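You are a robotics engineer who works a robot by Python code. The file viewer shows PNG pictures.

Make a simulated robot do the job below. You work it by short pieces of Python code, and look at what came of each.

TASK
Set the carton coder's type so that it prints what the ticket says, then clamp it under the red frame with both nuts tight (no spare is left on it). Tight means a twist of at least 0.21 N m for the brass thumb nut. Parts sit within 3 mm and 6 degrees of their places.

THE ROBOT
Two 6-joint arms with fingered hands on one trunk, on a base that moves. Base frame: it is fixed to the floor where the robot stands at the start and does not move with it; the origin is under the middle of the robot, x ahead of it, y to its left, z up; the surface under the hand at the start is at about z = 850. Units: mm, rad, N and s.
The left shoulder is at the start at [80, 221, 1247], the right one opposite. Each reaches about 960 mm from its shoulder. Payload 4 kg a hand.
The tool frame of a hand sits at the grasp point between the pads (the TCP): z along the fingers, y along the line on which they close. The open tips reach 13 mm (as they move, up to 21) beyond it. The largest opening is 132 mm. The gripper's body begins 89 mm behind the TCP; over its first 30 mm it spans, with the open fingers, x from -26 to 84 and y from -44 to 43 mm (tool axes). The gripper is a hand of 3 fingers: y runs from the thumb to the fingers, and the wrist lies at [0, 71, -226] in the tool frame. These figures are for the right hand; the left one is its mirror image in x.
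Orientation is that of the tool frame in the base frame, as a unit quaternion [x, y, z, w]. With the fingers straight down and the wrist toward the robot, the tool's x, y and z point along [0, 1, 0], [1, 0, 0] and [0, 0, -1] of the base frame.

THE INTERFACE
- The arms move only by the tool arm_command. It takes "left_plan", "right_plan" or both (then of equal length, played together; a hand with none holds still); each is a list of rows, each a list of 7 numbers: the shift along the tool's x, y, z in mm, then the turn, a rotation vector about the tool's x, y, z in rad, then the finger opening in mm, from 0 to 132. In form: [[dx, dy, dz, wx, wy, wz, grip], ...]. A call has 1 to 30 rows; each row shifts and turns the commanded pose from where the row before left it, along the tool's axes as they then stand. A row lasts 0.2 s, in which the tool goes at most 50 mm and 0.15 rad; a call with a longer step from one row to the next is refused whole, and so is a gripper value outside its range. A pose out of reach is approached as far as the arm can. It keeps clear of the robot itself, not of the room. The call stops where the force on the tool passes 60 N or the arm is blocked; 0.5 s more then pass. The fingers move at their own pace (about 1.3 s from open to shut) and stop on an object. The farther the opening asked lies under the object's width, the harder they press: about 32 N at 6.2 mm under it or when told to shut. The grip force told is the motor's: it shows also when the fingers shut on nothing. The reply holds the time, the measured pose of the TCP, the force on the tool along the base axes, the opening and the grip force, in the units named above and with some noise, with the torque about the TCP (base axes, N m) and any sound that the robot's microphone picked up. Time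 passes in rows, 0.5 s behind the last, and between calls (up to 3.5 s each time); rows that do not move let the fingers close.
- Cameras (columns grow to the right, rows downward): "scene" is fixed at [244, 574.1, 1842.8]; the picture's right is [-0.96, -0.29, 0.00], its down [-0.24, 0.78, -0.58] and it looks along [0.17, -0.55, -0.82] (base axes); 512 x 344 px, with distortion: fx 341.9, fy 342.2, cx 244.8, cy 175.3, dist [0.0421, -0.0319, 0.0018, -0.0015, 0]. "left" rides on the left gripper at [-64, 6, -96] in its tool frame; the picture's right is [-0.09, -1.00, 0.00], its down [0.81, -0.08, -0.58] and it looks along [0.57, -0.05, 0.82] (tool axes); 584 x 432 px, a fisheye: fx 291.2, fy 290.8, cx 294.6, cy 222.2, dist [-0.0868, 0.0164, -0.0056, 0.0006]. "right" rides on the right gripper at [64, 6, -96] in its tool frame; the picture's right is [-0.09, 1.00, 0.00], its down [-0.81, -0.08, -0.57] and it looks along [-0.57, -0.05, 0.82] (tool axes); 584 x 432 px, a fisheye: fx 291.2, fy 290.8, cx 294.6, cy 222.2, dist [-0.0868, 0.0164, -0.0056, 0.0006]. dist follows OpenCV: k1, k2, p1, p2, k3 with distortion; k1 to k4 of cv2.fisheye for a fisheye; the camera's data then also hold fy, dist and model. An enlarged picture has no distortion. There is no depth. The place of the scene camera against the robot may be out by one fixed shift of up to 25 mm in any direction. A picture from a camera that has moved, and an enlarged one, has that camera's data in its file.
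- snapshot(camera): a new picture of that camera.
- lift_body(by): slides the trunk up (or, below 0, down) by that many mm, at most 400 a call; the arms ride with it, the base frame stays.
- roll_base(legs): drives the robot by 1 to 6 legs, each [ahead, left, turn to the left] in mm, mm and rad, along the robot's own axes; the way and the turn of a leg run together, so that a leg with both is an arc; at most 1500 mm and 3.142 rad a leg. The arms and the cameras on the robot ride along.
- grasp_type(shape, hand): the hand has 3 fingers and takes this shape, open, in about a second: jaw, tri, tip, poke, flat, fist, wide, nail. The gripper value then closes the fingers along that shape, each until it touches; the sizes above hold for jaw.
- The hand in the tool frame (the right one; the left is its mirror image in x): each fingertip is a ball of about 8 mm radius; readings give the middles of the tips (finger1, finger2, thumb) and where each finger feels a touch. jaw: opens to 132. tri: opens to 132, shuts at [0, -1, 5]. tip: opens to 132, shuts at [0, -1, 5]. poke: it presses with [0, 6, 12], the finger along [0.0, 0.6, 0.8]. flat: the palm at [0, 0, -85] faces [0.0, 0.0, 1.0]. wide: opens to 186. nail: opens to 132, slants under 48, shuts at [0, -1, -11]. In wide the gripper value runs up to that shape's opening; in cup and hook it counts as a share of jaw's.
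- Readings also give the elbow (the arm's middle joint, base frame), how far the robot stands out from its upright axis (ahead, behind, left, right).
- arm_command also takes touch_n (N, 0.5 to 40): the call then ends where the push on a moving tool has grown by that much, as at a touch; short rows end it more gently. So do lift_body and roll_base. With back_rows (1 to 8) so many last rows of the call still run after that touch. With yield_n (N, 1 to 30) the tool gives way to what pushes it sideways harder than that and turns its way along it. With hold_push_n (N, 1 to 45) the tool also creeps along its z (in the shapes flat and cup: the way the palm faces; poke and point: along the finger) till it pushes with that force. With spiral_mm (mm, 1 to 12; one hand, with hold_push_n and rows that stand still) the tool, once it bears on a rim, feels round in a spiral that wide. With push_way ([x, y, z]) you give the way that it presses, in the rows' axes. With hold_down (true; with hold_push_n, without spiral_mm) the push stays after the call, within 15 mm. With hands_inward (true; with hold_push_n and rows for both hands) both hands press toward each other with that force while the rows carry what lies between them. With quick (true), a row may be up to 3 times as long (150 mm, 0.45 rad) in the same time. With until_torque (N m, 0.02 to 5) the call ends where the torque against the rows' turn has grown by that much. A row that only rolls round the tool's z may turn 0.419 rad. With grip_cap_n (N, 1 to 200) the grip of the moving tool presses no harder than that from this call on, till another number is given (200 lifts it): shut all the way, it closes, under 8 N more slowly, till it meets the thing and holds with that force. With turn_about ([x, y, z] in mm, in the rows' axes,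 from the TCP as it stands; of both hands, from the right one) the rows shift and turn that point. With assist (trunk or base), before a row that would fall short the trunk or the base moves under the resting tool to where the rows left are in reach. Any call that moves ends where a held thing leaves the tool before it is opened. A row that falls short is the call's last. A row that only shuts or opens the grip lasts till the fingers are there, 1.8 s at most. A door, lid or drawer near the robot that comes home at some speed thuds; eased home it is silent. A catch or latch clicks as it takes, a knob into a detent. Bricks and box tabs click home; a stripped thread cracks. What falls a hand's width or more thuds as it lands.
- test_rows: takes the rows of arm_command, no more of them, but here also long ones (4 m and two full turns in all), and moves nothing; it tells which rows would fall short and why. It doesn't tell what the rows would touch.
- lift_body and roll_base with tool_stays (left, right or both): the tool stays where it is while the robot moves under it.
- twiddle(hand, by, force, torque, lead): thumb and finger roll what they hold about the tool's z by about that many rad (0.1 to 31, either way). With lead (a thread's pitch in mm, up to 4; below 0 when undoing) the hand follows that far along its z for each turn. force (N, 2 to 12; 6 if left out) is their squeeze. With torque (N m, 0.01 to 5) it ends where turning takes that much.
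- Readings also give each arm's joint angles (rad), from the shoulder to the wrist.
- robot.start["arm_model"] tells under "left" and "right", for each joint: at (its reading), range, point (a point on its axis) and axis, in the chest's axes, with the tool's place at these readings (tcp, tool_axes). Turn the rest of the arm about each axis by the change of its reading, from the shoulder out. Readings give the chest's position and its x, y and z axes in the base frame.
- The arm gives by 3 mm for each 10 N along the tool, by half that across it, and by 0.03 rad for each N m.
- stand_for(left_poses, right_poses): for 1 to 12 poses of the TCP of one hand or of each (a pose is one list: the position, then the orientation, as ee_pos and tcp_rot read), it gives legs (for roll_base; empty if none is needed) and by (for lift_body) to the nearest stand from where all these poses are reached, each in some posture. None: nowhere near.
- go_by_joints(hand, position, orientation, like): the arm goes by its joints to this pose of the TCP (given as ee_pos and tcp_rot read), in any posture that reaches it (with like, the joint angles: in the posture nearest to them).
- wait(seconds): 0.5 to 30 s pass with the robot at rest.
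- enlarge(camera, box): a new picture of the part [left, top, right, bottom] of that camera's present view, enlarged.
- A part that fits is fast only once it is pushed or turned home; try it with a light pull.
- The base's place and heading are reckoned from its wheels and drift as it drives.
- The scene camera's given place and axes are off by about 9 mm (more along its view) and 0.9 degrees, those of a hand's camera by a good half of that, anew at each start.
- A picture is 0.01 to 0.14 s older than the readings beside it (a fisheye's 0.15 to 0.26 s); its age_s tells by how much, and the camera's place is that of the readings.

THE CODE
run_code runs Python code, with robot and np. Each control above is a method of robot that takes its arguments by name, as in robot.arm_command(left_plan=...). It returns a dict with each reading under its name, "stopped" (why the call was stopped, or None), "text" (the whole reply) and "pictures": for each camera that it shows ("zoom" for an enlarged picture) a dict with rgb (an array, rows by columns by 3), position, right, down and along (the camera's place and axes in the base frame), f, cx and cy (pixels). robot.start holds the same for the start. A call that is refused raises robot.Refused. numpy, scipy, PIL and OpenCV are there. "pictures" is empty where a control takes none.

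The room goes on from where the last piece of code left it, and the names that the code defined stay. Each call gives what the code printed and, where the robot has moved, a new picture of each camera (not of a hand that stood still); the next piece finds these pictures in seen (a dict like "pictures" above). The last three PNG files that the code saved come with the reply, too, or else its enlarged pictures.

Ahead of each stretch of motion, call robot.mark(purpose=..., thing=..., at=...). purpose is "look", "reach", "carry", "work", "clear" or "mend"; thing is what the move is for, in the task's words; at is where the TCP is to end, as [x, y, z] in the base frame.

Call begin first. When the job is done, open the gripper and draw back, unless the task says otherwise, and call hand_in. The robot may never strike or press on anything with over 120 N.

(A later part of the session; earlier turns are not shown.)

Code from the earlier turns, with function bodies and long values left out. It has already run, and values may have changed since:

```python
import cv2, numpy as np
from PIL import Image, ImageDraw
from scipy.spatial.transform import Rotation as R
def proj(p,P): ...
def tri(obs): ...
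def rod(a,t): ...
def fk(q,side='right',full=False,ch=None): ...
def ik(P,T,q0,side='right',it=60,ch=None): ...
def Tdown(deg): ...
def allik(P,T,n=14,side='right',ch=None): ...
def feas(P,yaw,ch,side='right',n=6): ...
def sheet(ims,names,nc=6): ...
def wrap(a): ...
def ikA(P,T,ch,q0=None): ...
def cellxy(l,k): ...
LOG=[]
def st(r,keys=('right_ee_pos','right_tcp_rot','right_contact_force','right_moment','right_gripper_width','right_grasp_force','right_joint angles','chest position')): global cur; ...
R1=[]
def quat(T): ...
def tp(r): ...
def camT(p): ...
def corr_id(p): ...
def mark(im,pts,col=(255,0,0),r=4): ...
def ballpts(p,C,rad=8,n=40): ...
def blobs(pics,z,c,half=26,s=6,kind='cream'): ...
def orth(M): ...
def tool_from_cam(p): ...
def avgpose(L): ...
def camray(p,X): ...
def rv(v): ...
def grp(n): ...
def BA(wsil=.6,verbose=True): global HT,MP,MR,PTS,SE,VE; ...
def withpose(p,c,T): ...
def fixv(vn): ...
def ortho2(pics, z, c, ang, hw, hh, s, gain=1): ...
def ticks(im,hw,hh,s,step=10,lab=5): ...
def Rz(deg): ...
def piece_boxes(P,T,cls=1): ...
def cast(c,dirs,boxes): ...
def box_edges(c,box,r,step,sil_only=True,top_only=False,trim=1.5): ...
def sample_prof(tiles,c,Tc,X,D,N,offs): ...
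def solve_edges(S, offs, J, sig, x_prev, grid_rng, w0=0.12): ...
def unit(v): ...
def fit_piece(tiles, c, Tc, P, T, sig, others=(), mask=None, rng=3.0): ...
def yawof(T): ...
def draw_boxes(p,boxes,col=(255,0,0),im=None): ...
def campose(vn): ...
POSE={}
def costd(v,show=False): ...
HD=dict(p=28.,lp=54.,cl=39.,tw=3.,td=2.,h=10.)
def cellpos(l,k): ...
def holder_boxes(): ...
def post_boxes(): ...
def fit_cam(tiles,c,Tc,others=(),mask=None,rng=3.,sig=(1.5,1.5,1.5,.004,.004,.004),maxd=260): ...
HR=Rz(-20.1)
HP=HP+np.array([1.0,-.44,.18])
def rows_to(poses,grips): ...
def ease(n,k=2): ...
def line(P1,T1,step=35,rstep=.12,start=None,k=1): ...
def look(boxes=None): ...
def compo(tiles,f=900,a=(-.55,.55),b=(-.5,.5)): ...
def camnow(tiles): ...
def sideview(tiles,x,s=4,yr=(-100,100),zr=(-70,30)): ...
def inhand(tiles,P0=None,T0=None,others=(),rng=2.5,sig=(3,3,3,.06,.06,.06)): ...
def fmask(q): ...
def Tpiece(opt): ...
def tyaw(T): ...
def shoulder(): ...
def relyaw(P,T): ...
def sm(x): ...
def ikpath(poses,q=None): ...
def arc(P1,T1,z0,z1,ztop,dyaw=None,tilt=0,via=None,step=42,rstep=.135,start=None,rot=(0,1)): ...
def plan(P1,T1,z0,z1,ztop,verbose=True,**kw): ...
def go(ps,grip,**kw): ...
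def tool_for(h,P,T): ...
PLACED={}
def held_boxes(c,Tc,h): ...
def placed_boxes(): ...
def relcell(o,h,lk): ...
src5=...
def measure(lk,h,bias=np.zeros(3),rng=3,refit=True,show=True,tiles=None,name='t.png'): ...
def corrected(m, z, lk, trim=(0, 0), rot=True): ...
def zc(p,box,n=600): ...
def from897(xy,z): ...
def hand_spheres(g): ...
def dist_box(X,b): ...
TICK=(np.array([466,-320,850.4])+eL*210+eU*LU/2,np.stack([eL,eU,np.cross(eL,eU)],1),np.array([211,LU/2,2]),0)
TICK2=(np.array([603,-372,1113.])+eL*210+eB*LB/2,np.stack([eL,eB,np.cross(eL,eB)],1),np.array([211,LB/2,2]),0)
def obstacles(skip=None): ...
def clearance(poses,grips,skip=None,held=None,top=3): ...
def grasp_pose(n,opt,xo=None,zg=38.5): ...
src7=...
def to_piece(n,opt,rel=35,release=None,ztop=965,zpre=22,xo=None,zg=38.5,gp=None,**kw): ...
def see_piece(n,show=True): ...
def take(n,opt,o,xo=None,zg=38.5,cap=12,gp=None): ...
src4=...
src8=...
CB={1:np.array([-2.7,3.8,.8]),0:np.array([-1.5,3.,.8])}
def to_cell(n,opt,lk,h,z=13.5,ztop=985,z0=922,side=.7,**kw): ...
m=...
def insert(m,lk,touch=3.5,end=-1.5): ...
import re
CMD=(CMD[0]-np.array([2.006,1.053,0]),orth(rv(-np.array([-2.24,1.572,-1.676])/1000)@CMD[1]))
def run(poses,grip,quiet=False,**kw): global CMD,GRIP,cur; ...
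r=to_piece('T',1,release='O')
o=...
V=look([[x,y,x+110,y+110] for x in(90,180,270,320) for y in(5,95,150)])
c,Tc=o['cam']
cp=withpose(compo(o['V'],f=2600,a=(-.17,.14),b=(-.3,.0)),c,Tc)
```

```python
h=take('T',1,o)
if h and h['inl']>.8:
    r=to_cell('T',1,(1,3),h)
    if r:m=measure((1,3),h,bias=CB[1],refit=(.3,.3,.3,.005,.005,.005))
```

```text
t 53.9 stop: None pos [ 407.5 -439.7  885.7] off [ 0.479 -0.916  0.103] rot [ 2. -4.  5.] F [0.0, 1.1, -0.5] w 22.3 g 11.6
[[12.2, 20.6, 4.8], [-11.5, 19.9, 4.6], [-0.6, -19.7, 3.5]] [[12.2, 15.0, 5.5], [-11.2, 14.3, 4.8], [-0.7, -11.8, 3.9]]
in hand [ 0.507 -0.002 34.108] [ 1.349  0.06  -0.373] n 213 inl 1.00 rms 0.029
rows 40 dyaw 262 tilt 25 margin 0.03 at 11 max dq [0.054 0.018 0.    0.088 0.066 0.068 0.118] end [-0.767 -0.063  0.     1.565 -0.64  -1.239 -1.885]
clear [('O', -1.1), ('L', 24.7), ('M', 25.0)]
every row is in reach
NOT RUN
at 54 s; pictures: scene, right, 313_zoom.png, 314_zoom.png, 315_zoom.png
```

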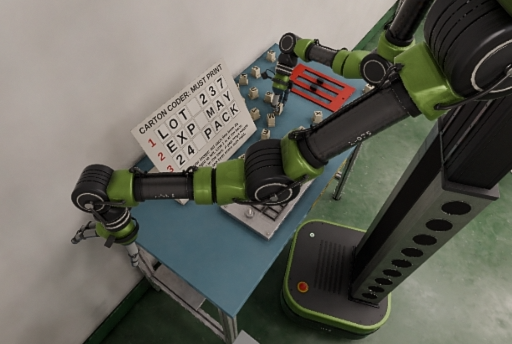

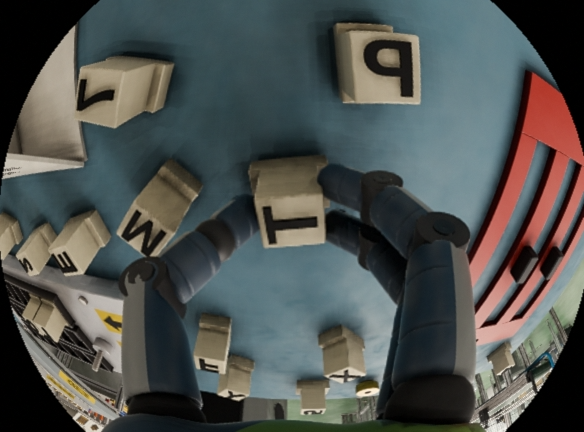

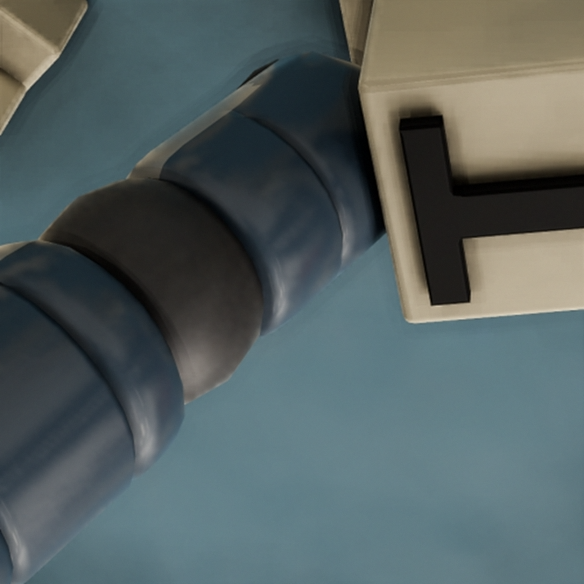

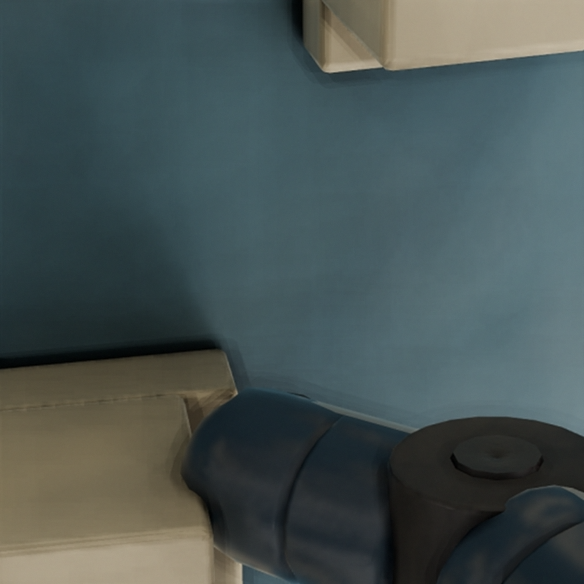

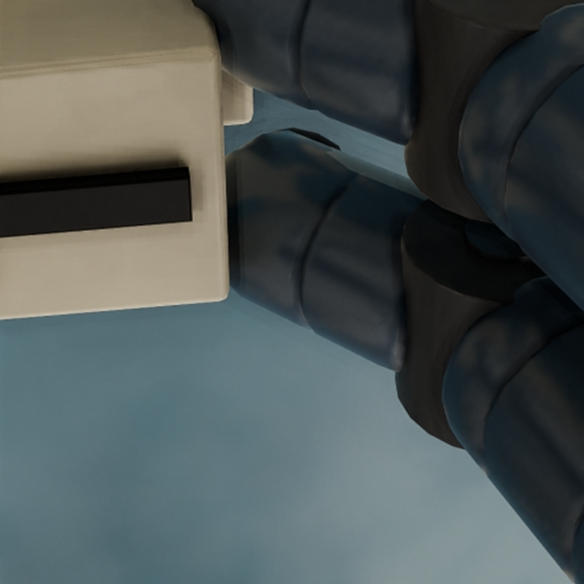

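```python
src9='''
def plan(P1,T1,z0,z1,ztop,verbose=True,**kw):
    P0,T0=CMD;d0=P0-shoulder();d1=np.array(P1)-shoulder()
    dy=relyaw(np.array(P1),T1)-relyaw(P0,T0)+wrap(np.degrees(np.arctan2(d1[1],d1[0])-np.arctan2(d0[1],d0[0])))
    best=None
    for tilt in(0,6,12,18,25,32):
        for rs in(.135,.16,.19,.22,.25):
            ps=arc(P1,T1,z0,z1,ztop,dyaw=dy,tilt=tilt,rstep=rs,**kw)
            if len(ps)<=28:break
        Q=ikpath(ps);mg=Q[:,7].min()
        if best is None or mg>best[0]+.01:best=(mg,tilt,ps,Q)
        if mg>=min(.08,Q[-1,7]-.01,Q[0,7]-.01) and mg>0:break
    mg,tilt,ps,Q=best
    if verbose:print('rows',len(ps),'dyaw',round(dy),'tilt',tilt,'margin',round(mg,2),'at',int(Q[:,7].argmin()),'max dq %.2f'%np.abs(np.diff(Q[:,:7],axis=0)).max())
    return ps,mg
def go(ps,grip,settle=2,**kw):
    g=[grip]*len(ps) if np.isscalar(grip) else list(grip)
    ps=list(ps)+[ps[-1]]*settle;g=g+[g[-1]]*settle
    rows=np.array(rows_to(ps,g))
    if np.linalg.norm(rows[:,3:6],axis=1).max()>.149:kw['quick']=True
    return run(ps,g,**kw)
def noimg():Image.fromarray(np.zeros((4,4,3),np.uint8)).save('n.png')
'''
exec(src9)
src8=src8.replace("cl[0][1]<0 or","cl[0][1]<-2 or").replace("CB={1:np.array([-2.7,3.8,.8]),0:np.array([-1.5,3.,.8])}","");exec(src8)
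CB[1]=np.array([-2.3,3.8,-.5]);PB=np.array([-1.3,3.3,-.5])
r=to_cell('T',1,(1,3),h)
if r:m=measure((1,3),h,bias=CB[1],refit=(.3,.3,.3,.005,.005,.005))
else:noimg()
```

```text
rows 27 dyaw 262 tilt 32 margin 0.11 at 6 max dq 0.20
clear [('O', -1.1), ('L', 24.7), ('M', 25.5)]
every row is in reach
t 59.8 stop: None pos [ 388.6 -108.4  918.9] off [0.627 0.949 0.318] rot [-1.  2.  2.] F [0.2, 0.4, 0.0] w 22.9 g 12.2
holder fit n 1270 inl 0.95 rms 0.085 sd [0.092 0.092 0.09 ] | hand [ 0.5    0.024 33.985] n 132 inl 1.00 | REL [ 0.104 -0.15  15.81 ] [-0.15  -0.084  0.198] bias [-2.51   3.046  1.687]
at 60 s; pictures: scene, right, t.png
```

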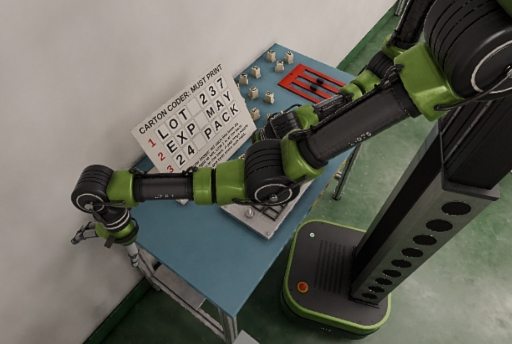

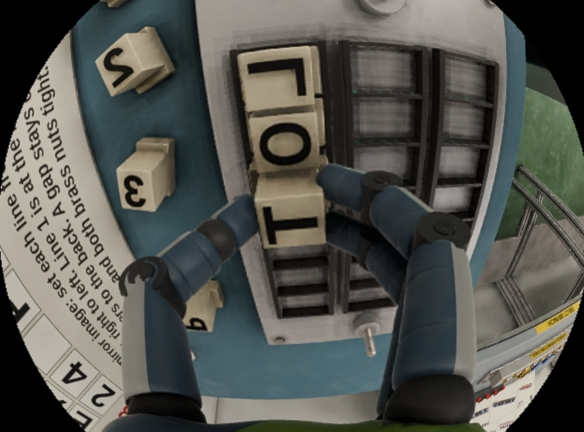

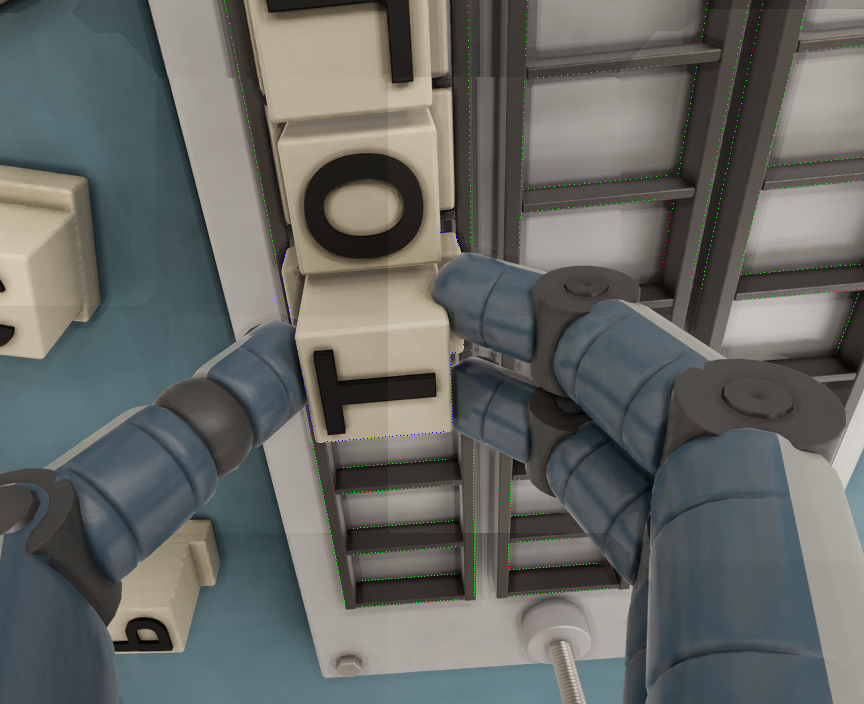

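```python
def seat(m,lk,n,show=True):
    r=insert(m,lk);m2=measure(lk,m['h'],bias=m['bias']*[1,1,.3],refit=(.3,.3,.3,.01,.01,.01),rng=3.5,show=show)
    ok=m2['d'][2]<1.5
    if ok:PLACED[n]=(cellpos(*lk),HR)
    print('SEATED' if ok else 'NOT SEATED',n);return ok,m2
ok,m2=seat(m,(1,3),'T')
```

```text
t 61.8 stop: stopped in row 6 (right hand): touch pos [ 388.4 -109.2  904.3] off [ 0.473 -0.028  3.029] rot [1. 3. 2.] F [-0.7, 0.2, 1.3] w 23.0 g 12.2
holder fit n 1254 inl 0.95 rms 0.080 sd [0.084 0.072 0.077] | hand [ 0.384  0.03  33.85 ] n 92 inl 1.00 | REL [ 0.273  0.091 -0.189] [-0.037 -0.071  0.271] bias [-2.304  2.879 -0.165]
SEATED T
at 62 s; pictures: scene, right, t.png
```

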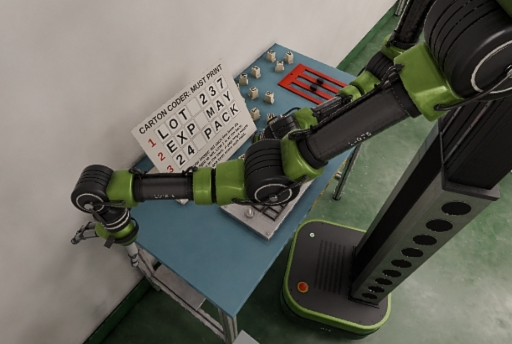

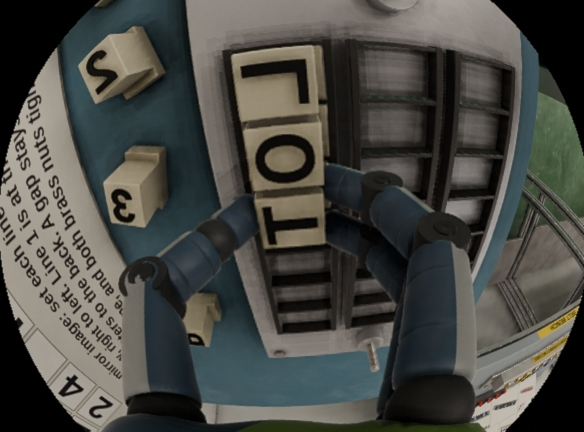

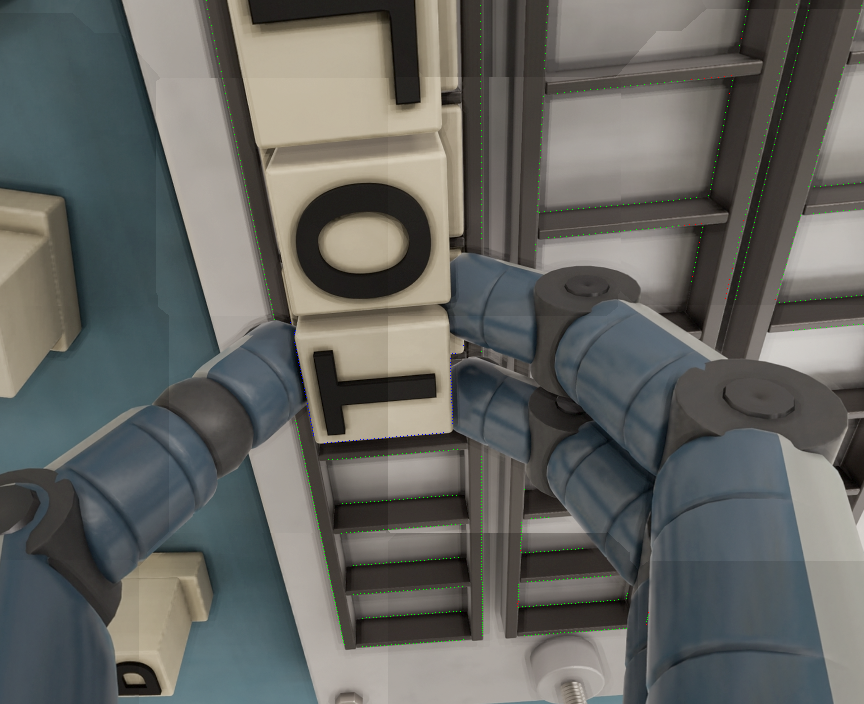

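```python
def grasp_tilt(n,opt,tx=0,ty=0,xo=None,depth=6.3):
    o=POSE[n];T=Tdown(yawof(o['T'])+180*opt)@rv([np.radians(tx),0,0])@rv([0,np.radians(ty),0])
    if xo is None:xo=1.2 if opt else -1.2
    return o['P']+[0,0,40-depth]-T@np.array([xo,-1.,4.5]),T
CH=np.array(cur['chest position'])
for opt in(0,1):
    for tx in(-15,-10,-5,0,5,10,15):
        s=f'opt{opt} tx {tx} '
        for ty in(-25,-12,0,12,25):
            P,T=grasp_tilt('7',opt,tx,ty);s+=f"{clearance([(P,T),(P+[0,0,22],T)],40,skip='7',top=1)[0][1]:6.1f}"
        P,T=grasp_tilt('7',opt,tx,0);print(s,' wrist dir',np.round(-T[:2,2],2),'mg %.2f'%ikA(P,T,CH)[1])
pp=withpose(R1[0],*campose('R1'));big=compo(R1,f=1500,a=(-.2,.65),b=(-1.2,-.3));big=withpose(big,*campose('R1'))
im=draw_boxes(big,[TICK,TICK2]+piece_boxes(POSE['7']['P'],POSE['7']['T']));Image.fromarray(im[:900,400:]).save('t.png')
```

```text
opt0 tx -15   -7.4  -5.8  -3.4  -0.9   1.1  wrist dir [-0.16 -0.21] mg 0.36
opt0 tx -10  -10.0  -8.9  -8.0  -6.0 -12.8  wrist dir [-0.11 -0.14] mg 0.31
opt0 tx -5  -12.5 -10.9 -12.0 -16.8 -30.8  wrist dir [-0.05 -0.07] mg 0.27
opt0 tx 0  -10.7 -11.7 -12.3 -27.2 -46.4  wrist dir [-0. -0.] mg 0.23
opt0 tx 5  -11.8 -12.5 -11.0 -35.8 -46.4  wrist dir [0.05 0.07] mg 0.19
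opt0 tx 10  -12.9 -12.9 -11.8 -45.1 -53.8  wrist dir [0.11 0.14] mg 0.17
opt0 tx 15  -12.1 -12.5 -15.1 -55.0 -53.2  wrist dir [0.16 0.21] mg 0.16
opt1 tx -15   -7.1 -19.2 -20.4 -21.3 -11.8  wrist dir [0.16 0.21] mg 0.79
opt1 tx -10    0.3  -9.4 -13.2 -12.8 -11.2  wrist dir [0.11 0.14] mg 0.80
opt1 tx -5    7.6  -7.5 -12.0 -12.2 -12.8  wrist dir [0.05 0.07] mg 0.81
opt1 tx 0    6.5  -6.6 -12.0 -10.7 -12.5  wrist dir [-0. -0.] mg 0.81
opt1 tx 5    5.0  -6.1 -10.5 -12.8 -11.2  wrist dir [-0.05 -0.07] mg 0.80
opt1 tx 10    4.1  -4.3  -6.5  -9.8  -7.8  wrist dir [-0.11 -0.14] mg 0.79
opt1 tx 15    5.5   0.5  -2.4  -4.3  -3.5  wrist dir [-0.16 -0.21] mg 0.77
at 62 s; pictures: t.png
```

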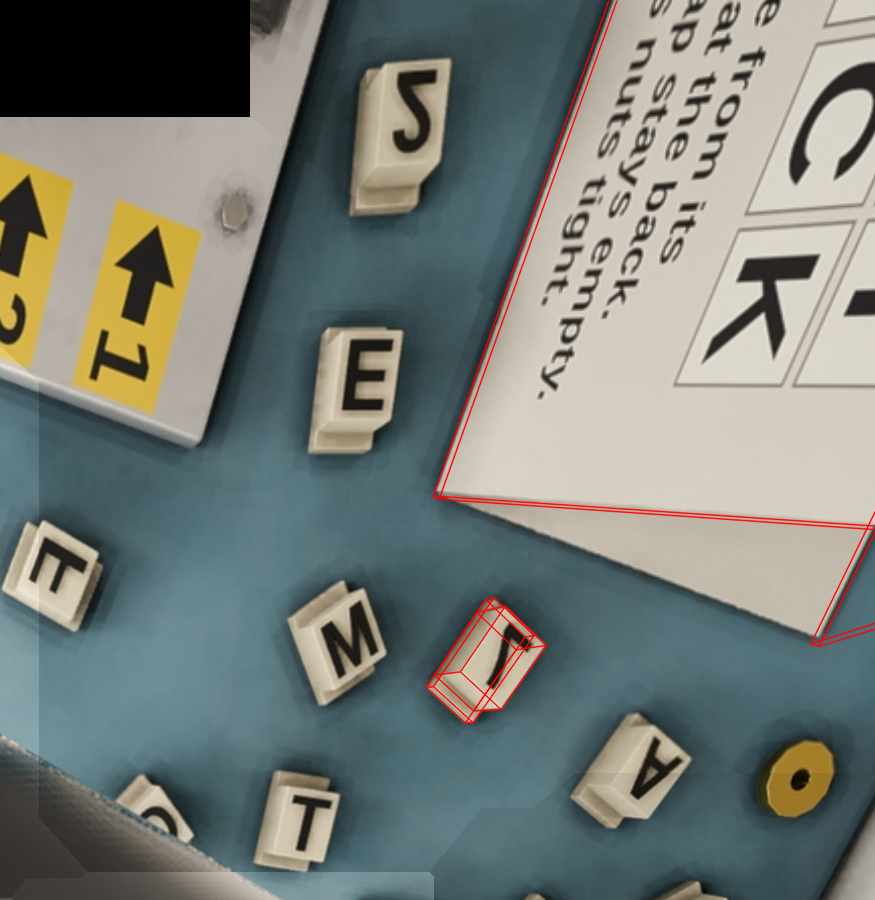

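```python
CB[1]=np.array([-2.3,3.1,1.2]);CB[.5]=np.array([-2,3,1.]);PB=np.array([-1.3,3.0,.5])
P,T=grasp_pose('7',.5,xo=0);print(clearance([(P,T),(P+[0,0,22],T)],42,skip='7'),[ikA(P+[0,0,z],T,CH)[1] for z in(0,22,50)],[ikA(cellpos(1,7)+[0,0,38+z],Tdown(70),CH)[1] for z in(0,14,50)])
r=to_piece('7',.5,release='T',xo=0)
if r:o=see_piece('7')
else:noimg()
```

```text
[('M', 6.6), ('ticket', 18.0), ('A1', 29.3)] [np.float64(0.7162822490570604), np.float64(0.6756370027539718), np.float64(0.6297268505718225)] [np.float64(0.15129114601312876), np.float64(0.08292491983711514), np.float64(-0.05757129979750131)]
rows 11 dyaw -17 tilt 0 margin 0.65 at 9 max dq 0.11
clear [('ticket', 9.9), ('7', 12.9), ('M', 18.0)]
every row is in reach
t 65.7 stop: None pos [ 491.5 -384.9  910.3] off [ 0.384 -1.209 -0.1  ] rot [ 2.  1. -2.] F [0.3, 0.1, -0.5] w 42.1 g 0.0
7 seen [-1.293 -0.622 -1.22 ] dyaw 0.0 n 276 inl 0.97 rms 0.050
at 66 s; pictures: scene, right, p.png
```

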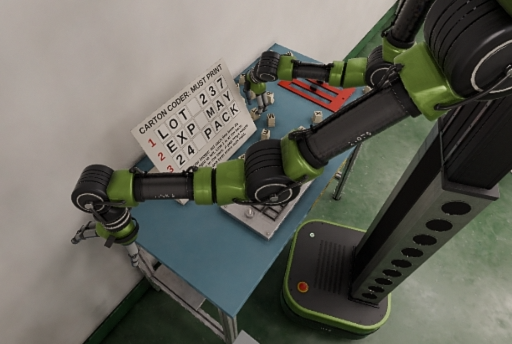

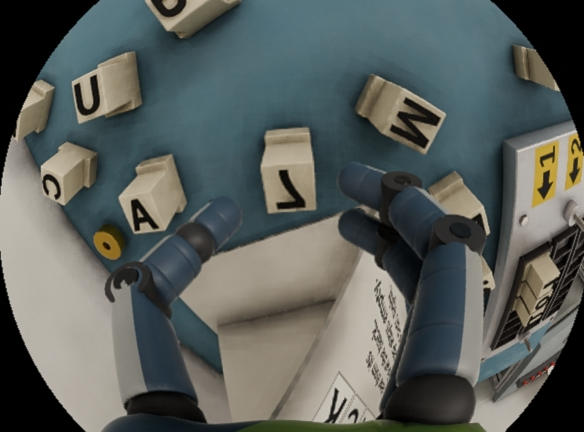

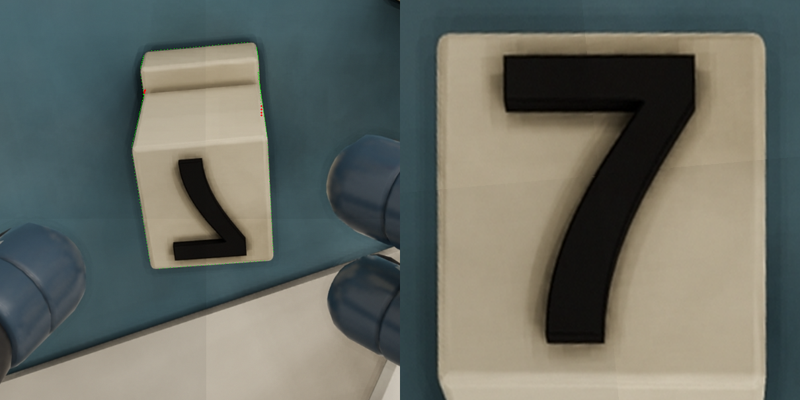

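```python
src8=src8.replace("side=.7,**kw","side=.7,z1=962,**kw").replace("z0,962,ztop","z0,z1,ztop");exec(src8)
h=take('7',.5,o,xo=0)
r=None
if h and h['inl']>.8:
    Pp,Tp=tool_for(h,cellpos(1,7)+[0,0,13.5],HR)
    for via in((0,0),(-30,0),(-50,10)):
        ps,mg=plan(Pp,Tp,905,932,985,via=np.array(via,float),rot=(.25,1));print(via,clearance(ps[1:],25,skip='7',held=h))
noimg()
```

```text
t 68.1 stop: None pos [ 490.  -383.8  886.9] off [ 0.177  0.514 -0.28 ] rot [ 1. -2. -3.] F [0.8, 0.2, -0.2] w 21.1 g 12.0
[[12.2, 19.0, 4.9], [-12.0, 17.8, 4.7], [0.1, -18.5, 2.9]] [[12.5, 13.1, 5.2], [-10.4, 13.0, 4.7], [-0.2, -12.8, 3.9]]
in hand [-0.05  -0.494 36.103] [1.111 0.305 0.068] n 217 inl 0.96 rms 0.054
rows 18 dyaw -73 tilt 25 margin 0.02 at 15 max dq 0.26
(0, 0) [('ticket', 4.2), ('posts', 28.5), ('M', 29.9)]
rows 18 dyaw -73 tilt 25 margin 0.02 at 15 max dq 0.26
(-30, 0) [('ticket', 6.3), ('T', 23.1), ('posts', 28.5)]
rows 18 dyaw -73 tilt 25 margin 0.02 at 15 max dq 0.27
(-50, 10) [('ticket', 7.7), ('T', 17.4), ('O', 18.9)]
at 68 s; pictures: scene, right
```

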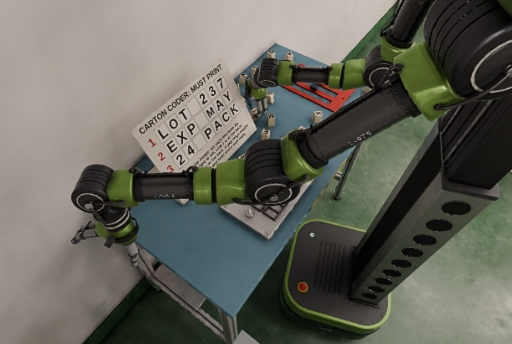

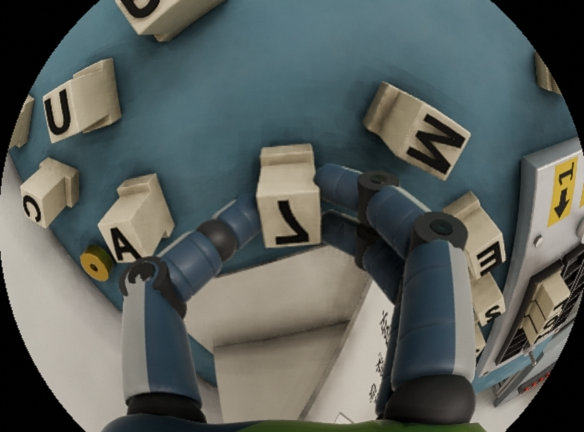

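```python
src4=src4.replace("C1=np.r_[A[:2],ztop];C2=np.r_[B[:2],ztop]","C1=np.r_[A[:2]+c1,ztop];C2=np.r_[B[:2]+c2,ztop]").replace("slow=1):","slow=1,c1=(0,0),c2=(0,0)):");exec(src4)
src9=src9.replace("verbose=True,**kw):","verbose=True,tilts=(0,6,12,18,25,32),**kw):").replace("for tilt in(0,6,12,18,25,32):","for tilt in tilts:").replace("mg>best[0]+.01","mg>best[0]+.025");exec(src9)
src7=src7.replace("P=o['P']+Z@(P-POSE[n]['P']);T=Z@T","P=o['P']+Z@(P-POSE[n]['P']);T=Z@T;P[2]+=851.1+PB[2]-o['P'][2]").replace("T.T@(o['P']-P),T.T@o['T'],rng=3)","T.T@(np.r_[o['P'][:2],851.1+PB[2]]-P),T.T@o['T'],rng=3)").replace("PB=np.array([-1.5,1.,.5])","");exec(src7)
kw=dict(c1=np.array([-110,-25.]),c2=np.array([0,-10.]),rot=(.25,1),tilts=(0,6,10))
ps,mg=plan(Pp,Tp,908,930,972,**kw);print(clearance(ps[1:],25,skip='7',held=h,top=5),np.round(ikpath(ps)[:,7],2))
if mg>0.03 and clearance(ps[1:],25,skip='7',held=h)[0][1]>8:
    r=to_cell('7',.5,(1,7),h,z0=908,z1=930,ztop=972,side=0,**kw)
    if r:m=measure((1,7),h,bias=CB[.5],refit=(.5,.5,.5,.01,.01,.01),rng=4)
else:noimg()
```

```text
rows 16 dyaw -73 tilt 0 margin -0.01 at 13 max dq 0.20
[('M', 6.4), ('T', 10.3), ('O', 11.7), ('L', 16.6), ('E', 24.2)] [ 0.69  0.65  0.68  0.76  0.78  0.66  0.5   0.37  0.25  0.16  0.08  0.02 -0.01 -0.01  0.04  0.09]
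at 68 s; pictures: none, as the robot has not moved
```

```python
src4=src4.replace("C2=np.r_[B[:2]+c2,ztop]","C2=np.r_[B[:2]+c2,ztop if ztop2 is None else ztop2]").replace("c2=(0,0)):","c2=(0,0),ztop2=None):");exec(src4);exec(src9)
res=[]
for c1 in((-40,-30),(-70,-30),(-70,0)):
    for z0 in(915,925):
        for zt,zt2 in((975,945),(965,955)):
            kw=dict(c1=np.array(c1,float),ztop2=zt2,rot=(.25,1),tilts=(0,6))
            ps,mg=plan(Pp-CB[.5],Tp,z0,928,zt,verbose=False,**kw);cl=clearance([(p+CB[.5],t) for p,t in ps[1:]],25,skip='7',held=h);print(c1,z0,zt,zt2,round(mg,2),cl)
            res.append((cl[0][1] if mg>.025 else -9,z0,zt,kw))
b=max(res,key=lambda a:a[0]);print(b)
r=None
if b[0]>8:r=to_cell('7',.5,(1,7),h,z0=b[1],z1=928,ztop=b[2],side=0,**b[3])
if r:m=measure((1,7),h,bias=CB[.5],refit=(.5,.5,.5,.01,.01,.01),rng=4)
else:noimg()
```

```text
(-40, -30) 915 975 945 0.03 [('T', 8.8), ('M', 16.8), ('ticket', 17.7)]
(-40, -30) 915 965 955 0.02 [('T', 8.7), ('M', 15.6), ('ticket', 18.1)]
(-40, -30) 925 975 945 0.03 [('T', 9.5), ('ticket', 15.6), ('M', 19.6)]
(-40, -30) 925 965 955 0.02 [('T', 9.5), ('ticket', 15.9), ('M', 17.6)]
(-70, -30) 915 975 945 0.02 [('T', 2.7), ('M', 12.5), ('O', 14.3)]
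(-70, -30) 915 965 955 0.02 [('T', 3.1), ('M', 10.5), ('O', 14.0)]
(-70, -30) 925 975 945 0.02 [('T', 4.0), ('O', 11.6), ('M', 16.8)]
(-70, -30) 925 965 955 0.02 [('T', 5.8), ('O', 12.0), ('M', 14.2)]
(-70, 0) 915 975 945 0.03 [('T', 7.8), ('M', 11.0), ('O', 14.5)]
(-70, 0) 915 965 955 0.02 [('T', 4.7), ('M', 11.0), ('O', 12.1)]
(-70, 0) 925 975 945 0.03 [('T', 9.0), ('O', 13.0), ('M', 14.7)]
(-70, 0) 925 965 955 0.02 [('T', 9.1), ('M', 12.7), ('O', 14.0)]
(9.5, 925, 975, {'c1': array([-40., -30.]), 'ztop2': 945, 'rot': (0.25, 1), 'tilts': (0, 6)})
rows 16 dyaw -73 tilt 0 margin 0.03 at 13 max dq 0.19
clear [('ticket', 11.9), ('T', 12.6), ('O', 19.9)]
every row is in reach
t 71.9 stop: None pos [424.1  -4.5 918.4] off [-0.692 -0.182 -0.685] rot [ 2.  1. -2.] F [0.6, -0.9, 0.0] w 21.1 g 11.7
holder fit n 1026 inl 0.85 rms 0.140 sd [0.171 0.165 0.13 ] | hand [-0.291 -0.61  36.262] n 213 inl 0.96 | REL [-1.249 -2.55  13.781] [-0.104  0.046  0.079] bias [-4.266  1.238  1.441]
at 72 s; pictures: scene, right, t.png
```

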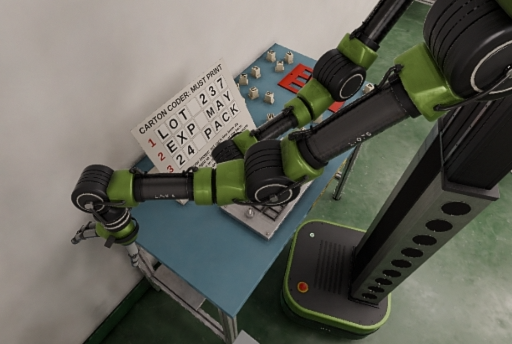

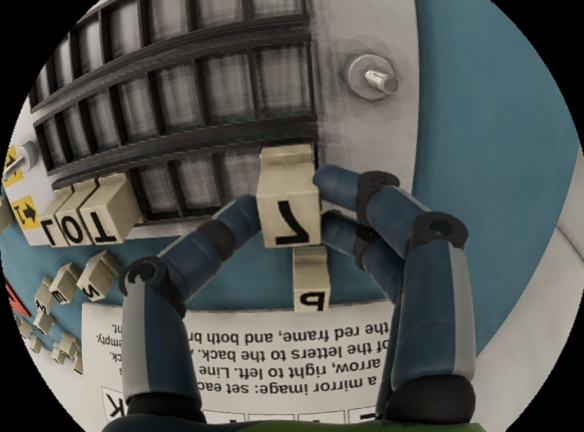

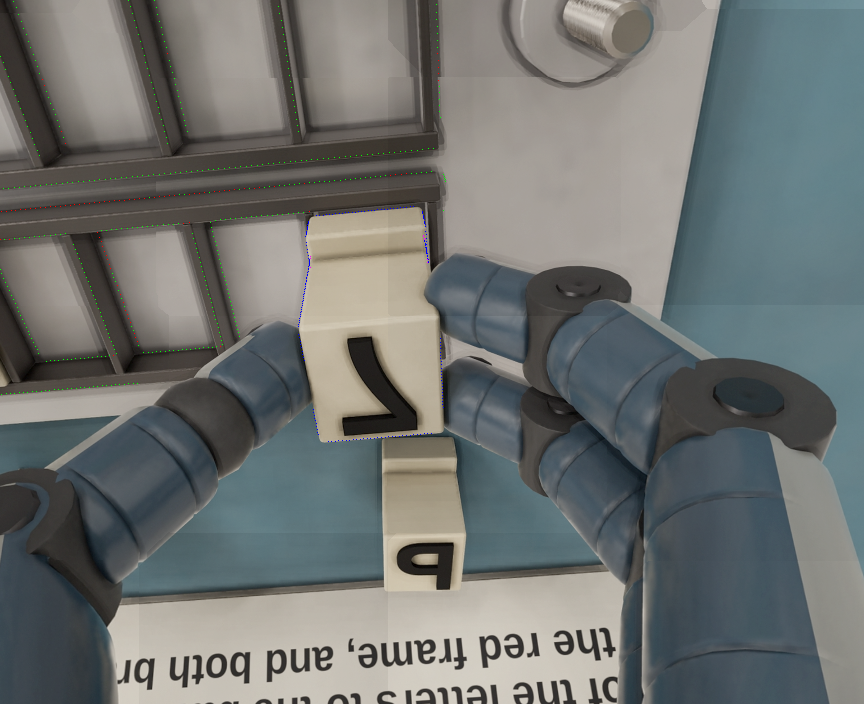

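```python
def rectcheck(m,ctr,hw=60,hh=55,s=9,name='t.png'):
    pp=[withpose(p,m['o']['c'],m['o']['Tc']) for p in m['V']];C=HP+HR@np.array([ctr[0],ctr[1],0])
    im=np.ascontiguousarray(ortho2(pp,HP[2]+HD['h']-.15,C,yawof(HR),hw,hh,s,1.8))
    for B,T,Hh,_ in holder_boxes():
        q=HR.T@(B-C)
        for sx in(-1,1):
            for sy in(-1,1):
                for t in np.arange(0,Hh[0]+.01,1.5):im[int(np.clip((hh-q[0]-sx*t)*s,0,im.shape[0]-1)),int(np.clip((hw-q[1]-sy*Hh[1])*s,0,im.shape[1]-1))]=(255,0,0)
                for t in np.arange(0,Hh[1]+.01,1.5):im[int(np.clip((hh-q[0]-sx*Hh[0])*s,0,im.shape[0]-1)),int(np.clip((hw-q[1]-sy*t)*s,0,im.shape[1]-1))]=(255,0,0)
    Image.fromarray(im).save(name)
rectcheck(m,(25,52),hw=55,hh=52,s=11)
```

```text
at 72 s; pictures: t.png
```

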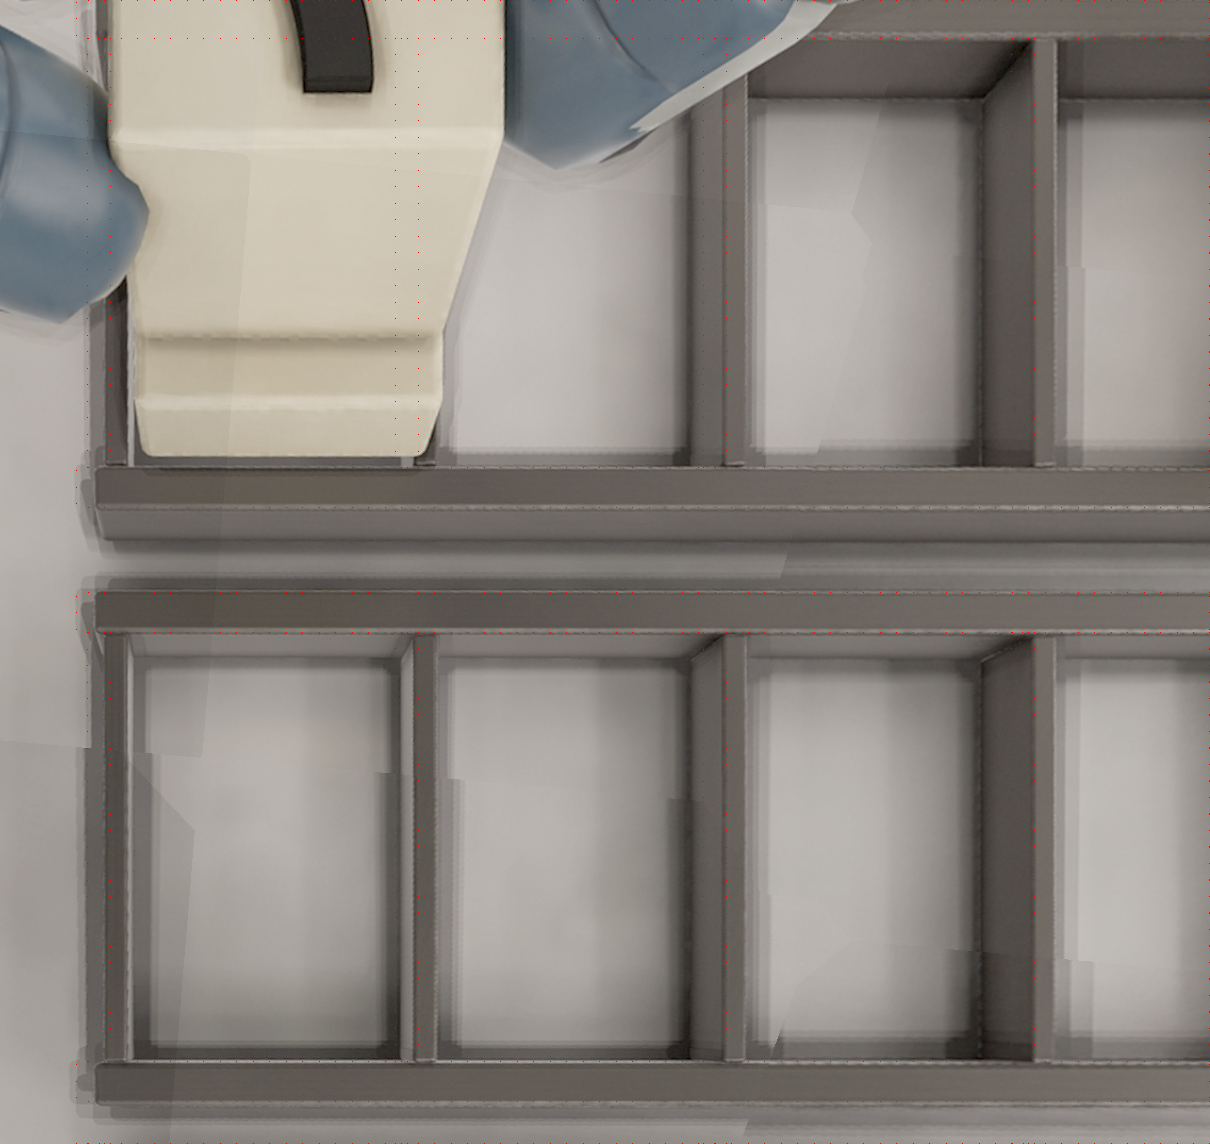

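```python
def fcost(o):return 9 if o is None else float(np.mean(np.minimum(o['e']**2,.09)))+.05*(1-o['inl'])
def fit_cam_multi(V,c,Tc,others,mask,rng=3,sig=(2,2,2,.004,.004,.004),**kw):
    o=fit_cam(V,c,Tc,others,mask,rng=rng,sig=sig,**kw);best=[o];c0=o['c']
    if fcost(o)>.0115:
        for a in(-1.7,0,1.7):
            for b in(-1.7,0,1.7):
                best.append(fit_cam(V,c0+HR@np.array([a,b,0]),Tc,others,mask,rng=.75,sig=sig,**kw))
    best.sort(key=fcost);o=best[0]
    o2=fit_cam(V,o['c'],o['Tc'],others,mask,rng=0,sig=sig,**kw)
    if len(best)>1:print('starts',[round(fcost(b),4) for b in best[:5]])
    return o2 if fcost(o2)<fcost(o)+.001 else o
src5=src5.replace("o=fit_cam(V,c,Tc,held","o=fit_cam_multi(V,c,Tc,held");exec(src5)
m=measure((1,7),h,bias=CB[.5],refit=(.5,.5,.5,.01,.01,.01),rng=4,tiles=m['V'],show=False);print(fcost(m['o']))
rectcheck(m,(25,62),hw=42,hh=35,s=11)
```

```text
starts [0.0312, 0.0325, 0.0372, 0.0375, 0.0375]
holder fit n 1005 inl 0.85 rms 0.107 sd [0.161 0.158 0.126] | hand [-0.291 -0.61  36.262] n 213 inl 0.96 | REL [-1.256 -0.878 13.907] [0.129 0.037 0.131] bias [-3.754  2.673  1.566]
0.031154499658241536
at 72 s; pictures: t.png
```

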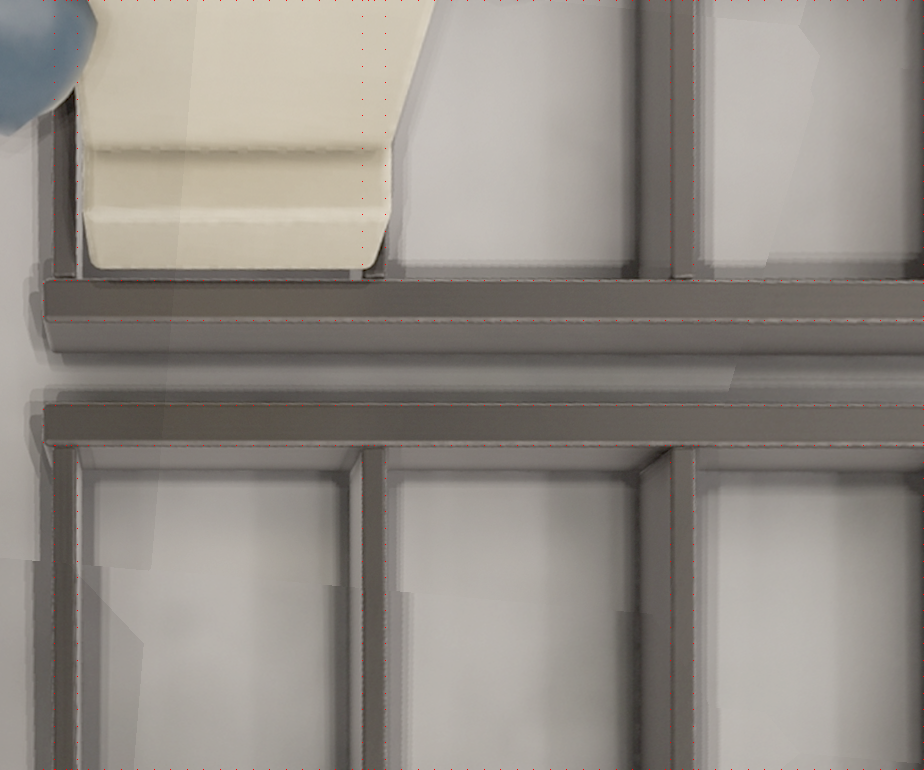

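```python
ok,m2=seat(m,(1,7),'7')
```

```text
t 73.5 stop: stopped in row 5 (right hand): touch pos [426.3  -4.6 914.1] off [ 0.027 -0.675 10.422] rot [-2.  2. -0.] F [0.3, -0.2, -0.9] w 21.6 g 12.4
starts [0.0326, 0.0326, 0.0326, 0.0352, 0.0352]
holder fit n 942 inl 0.84 rms 0.110 sd [0.168 0.157 0.125] | hand [ 0.171 -0.82  36.121] n 177 inl 0.95 | REL [0.228 0.602 6.387] [0.374 0.811 0.172] bias [-2.767  3.105 -1.102]
NOT SEATED 7
at 74 s; pictures: scene, right, t.png
```

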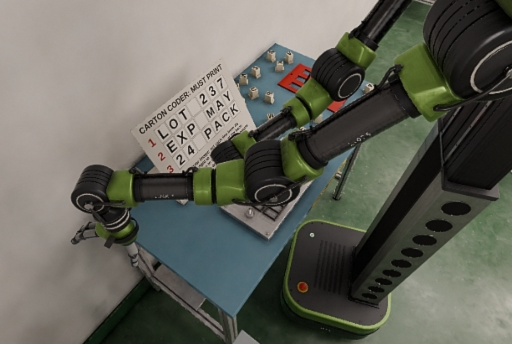

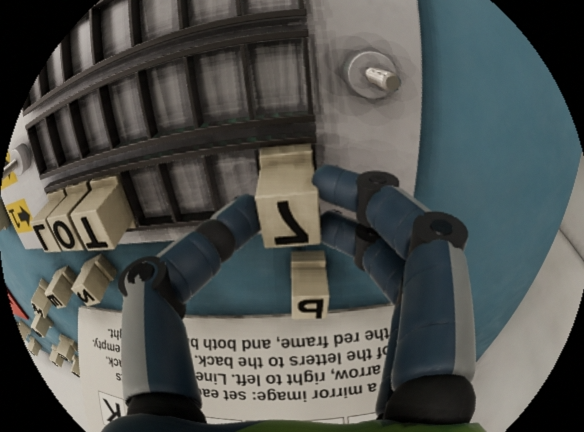

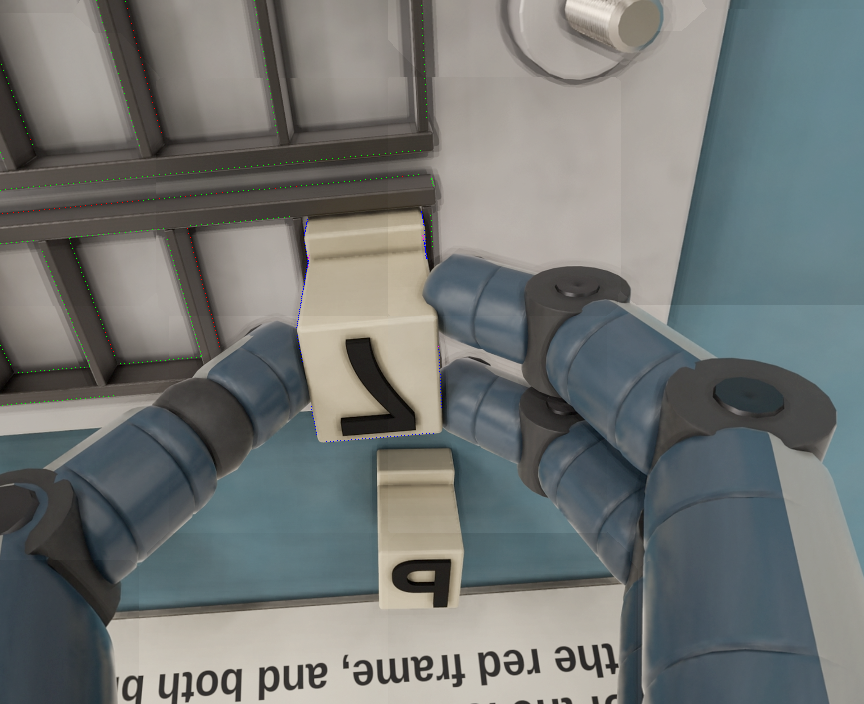

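```python
def finish(m2,lk,n,touch=5):
    d=m2['d'];P1=CMD[0]+HR@np.array([-d[0]*.7,-d[1]*.7,0]);dz=d[2]+3.5
    r=run([(P1-[0,0,z],CMD[1]) for z in np.linspace(dz/4,dz,4)],0,touch_n=touch)
    m3=measure(lk,m2['h'],bias=m2['bias'],refit=(.3,.3,.3,.01,.01,.01),rng=3.5)
    ok=m3['d'][2]<1.5
    if ok:PLACED[n]=(cellpos(*lk),HR)
    print('SEATED' if ok else 'NOT SEATED',n);return ok,m3
ok,m2=finish(m2,(1,7),'7')
```

```text
t 74.8 stop: None pos [425.6  -3.3 905.9] off [-0.379  0.966  1.687] rot [-2.  2. -0.] F [-1.3, -0.4, 3.9] w 21.7 g 11.7
starts [0.0322, 0.0322, 0.0326, 0.0326, 0.0328]
holder fit n 942 inl 0.89 rms 0.139 sd [0.196 0.153 0.121] | hand [ 0.236 -0.713 35.923] n 163 inl 0.97 | REL [-0.186 -0.903  0.692] [0.421 0.859 0.196] bias [-3.439  2.207  2.89 ]
SEATED 7
at 75 s; pictures: scene, right, t.png
```

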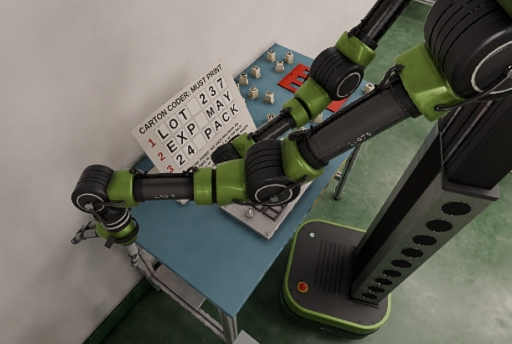

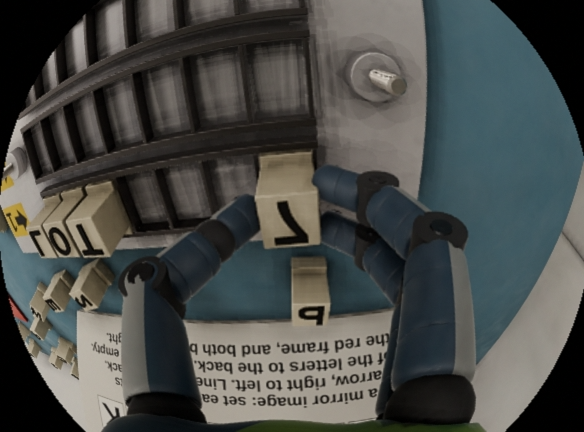

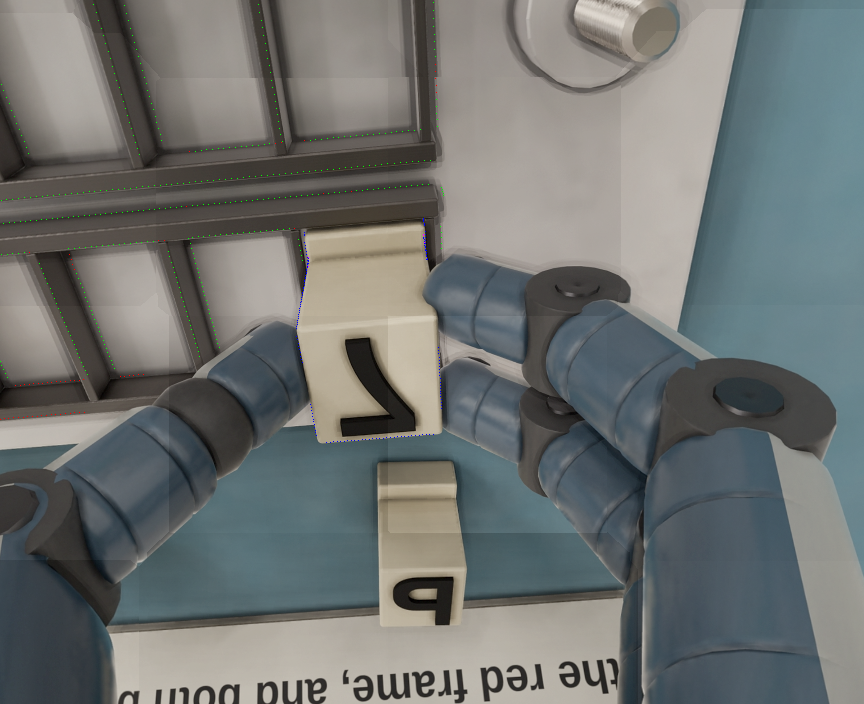

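```python
PB=np.array([-1.,3.0,.5])
src7=src7.replace("xo=None,zg=38.5,gp=None,**kw):\n    P,T=grasp_pose(n,opt,xo,zg) if gp is None else gp\n    if release","xo=None,zg=38.5,gp=None,z0=928,z1=918,**kw):\n    P,T=grasp_pose(n,opt,xo,zg) if gp is None else gp\n    if release").replace("T,928,918,ztop","T,z0,z1,ztop");exec(src7)
r=to_piece('3a',1,release='7',xo=-1.2,ztop=950,z0=922,z1=910,ztop2=925,zpre=21)
if r:o=see_piece('3a')
else:noimg()
```

```text
rows 6 dyaw -14 tilt 6 margin 0.02 at 4 max dq 0.23
clear [('3a', 12.1), ('7', 19.0), ('2a', 24.9)]
every row is in reach
t 78.7 stop: None pos [ 466.2 -146.5  910. ] off [-1.357 -1.048  0.6  ] rot [ 1. -2.  2.] F [0.8, 0.3, 0.0] w 42.5 g 0.1
3a seen [ 1.775 -0.434  0.452] dyaw -0.2 n 260 inl 0.96 rms 0.027
at 79 s; pictures: scene, right, p.png
```

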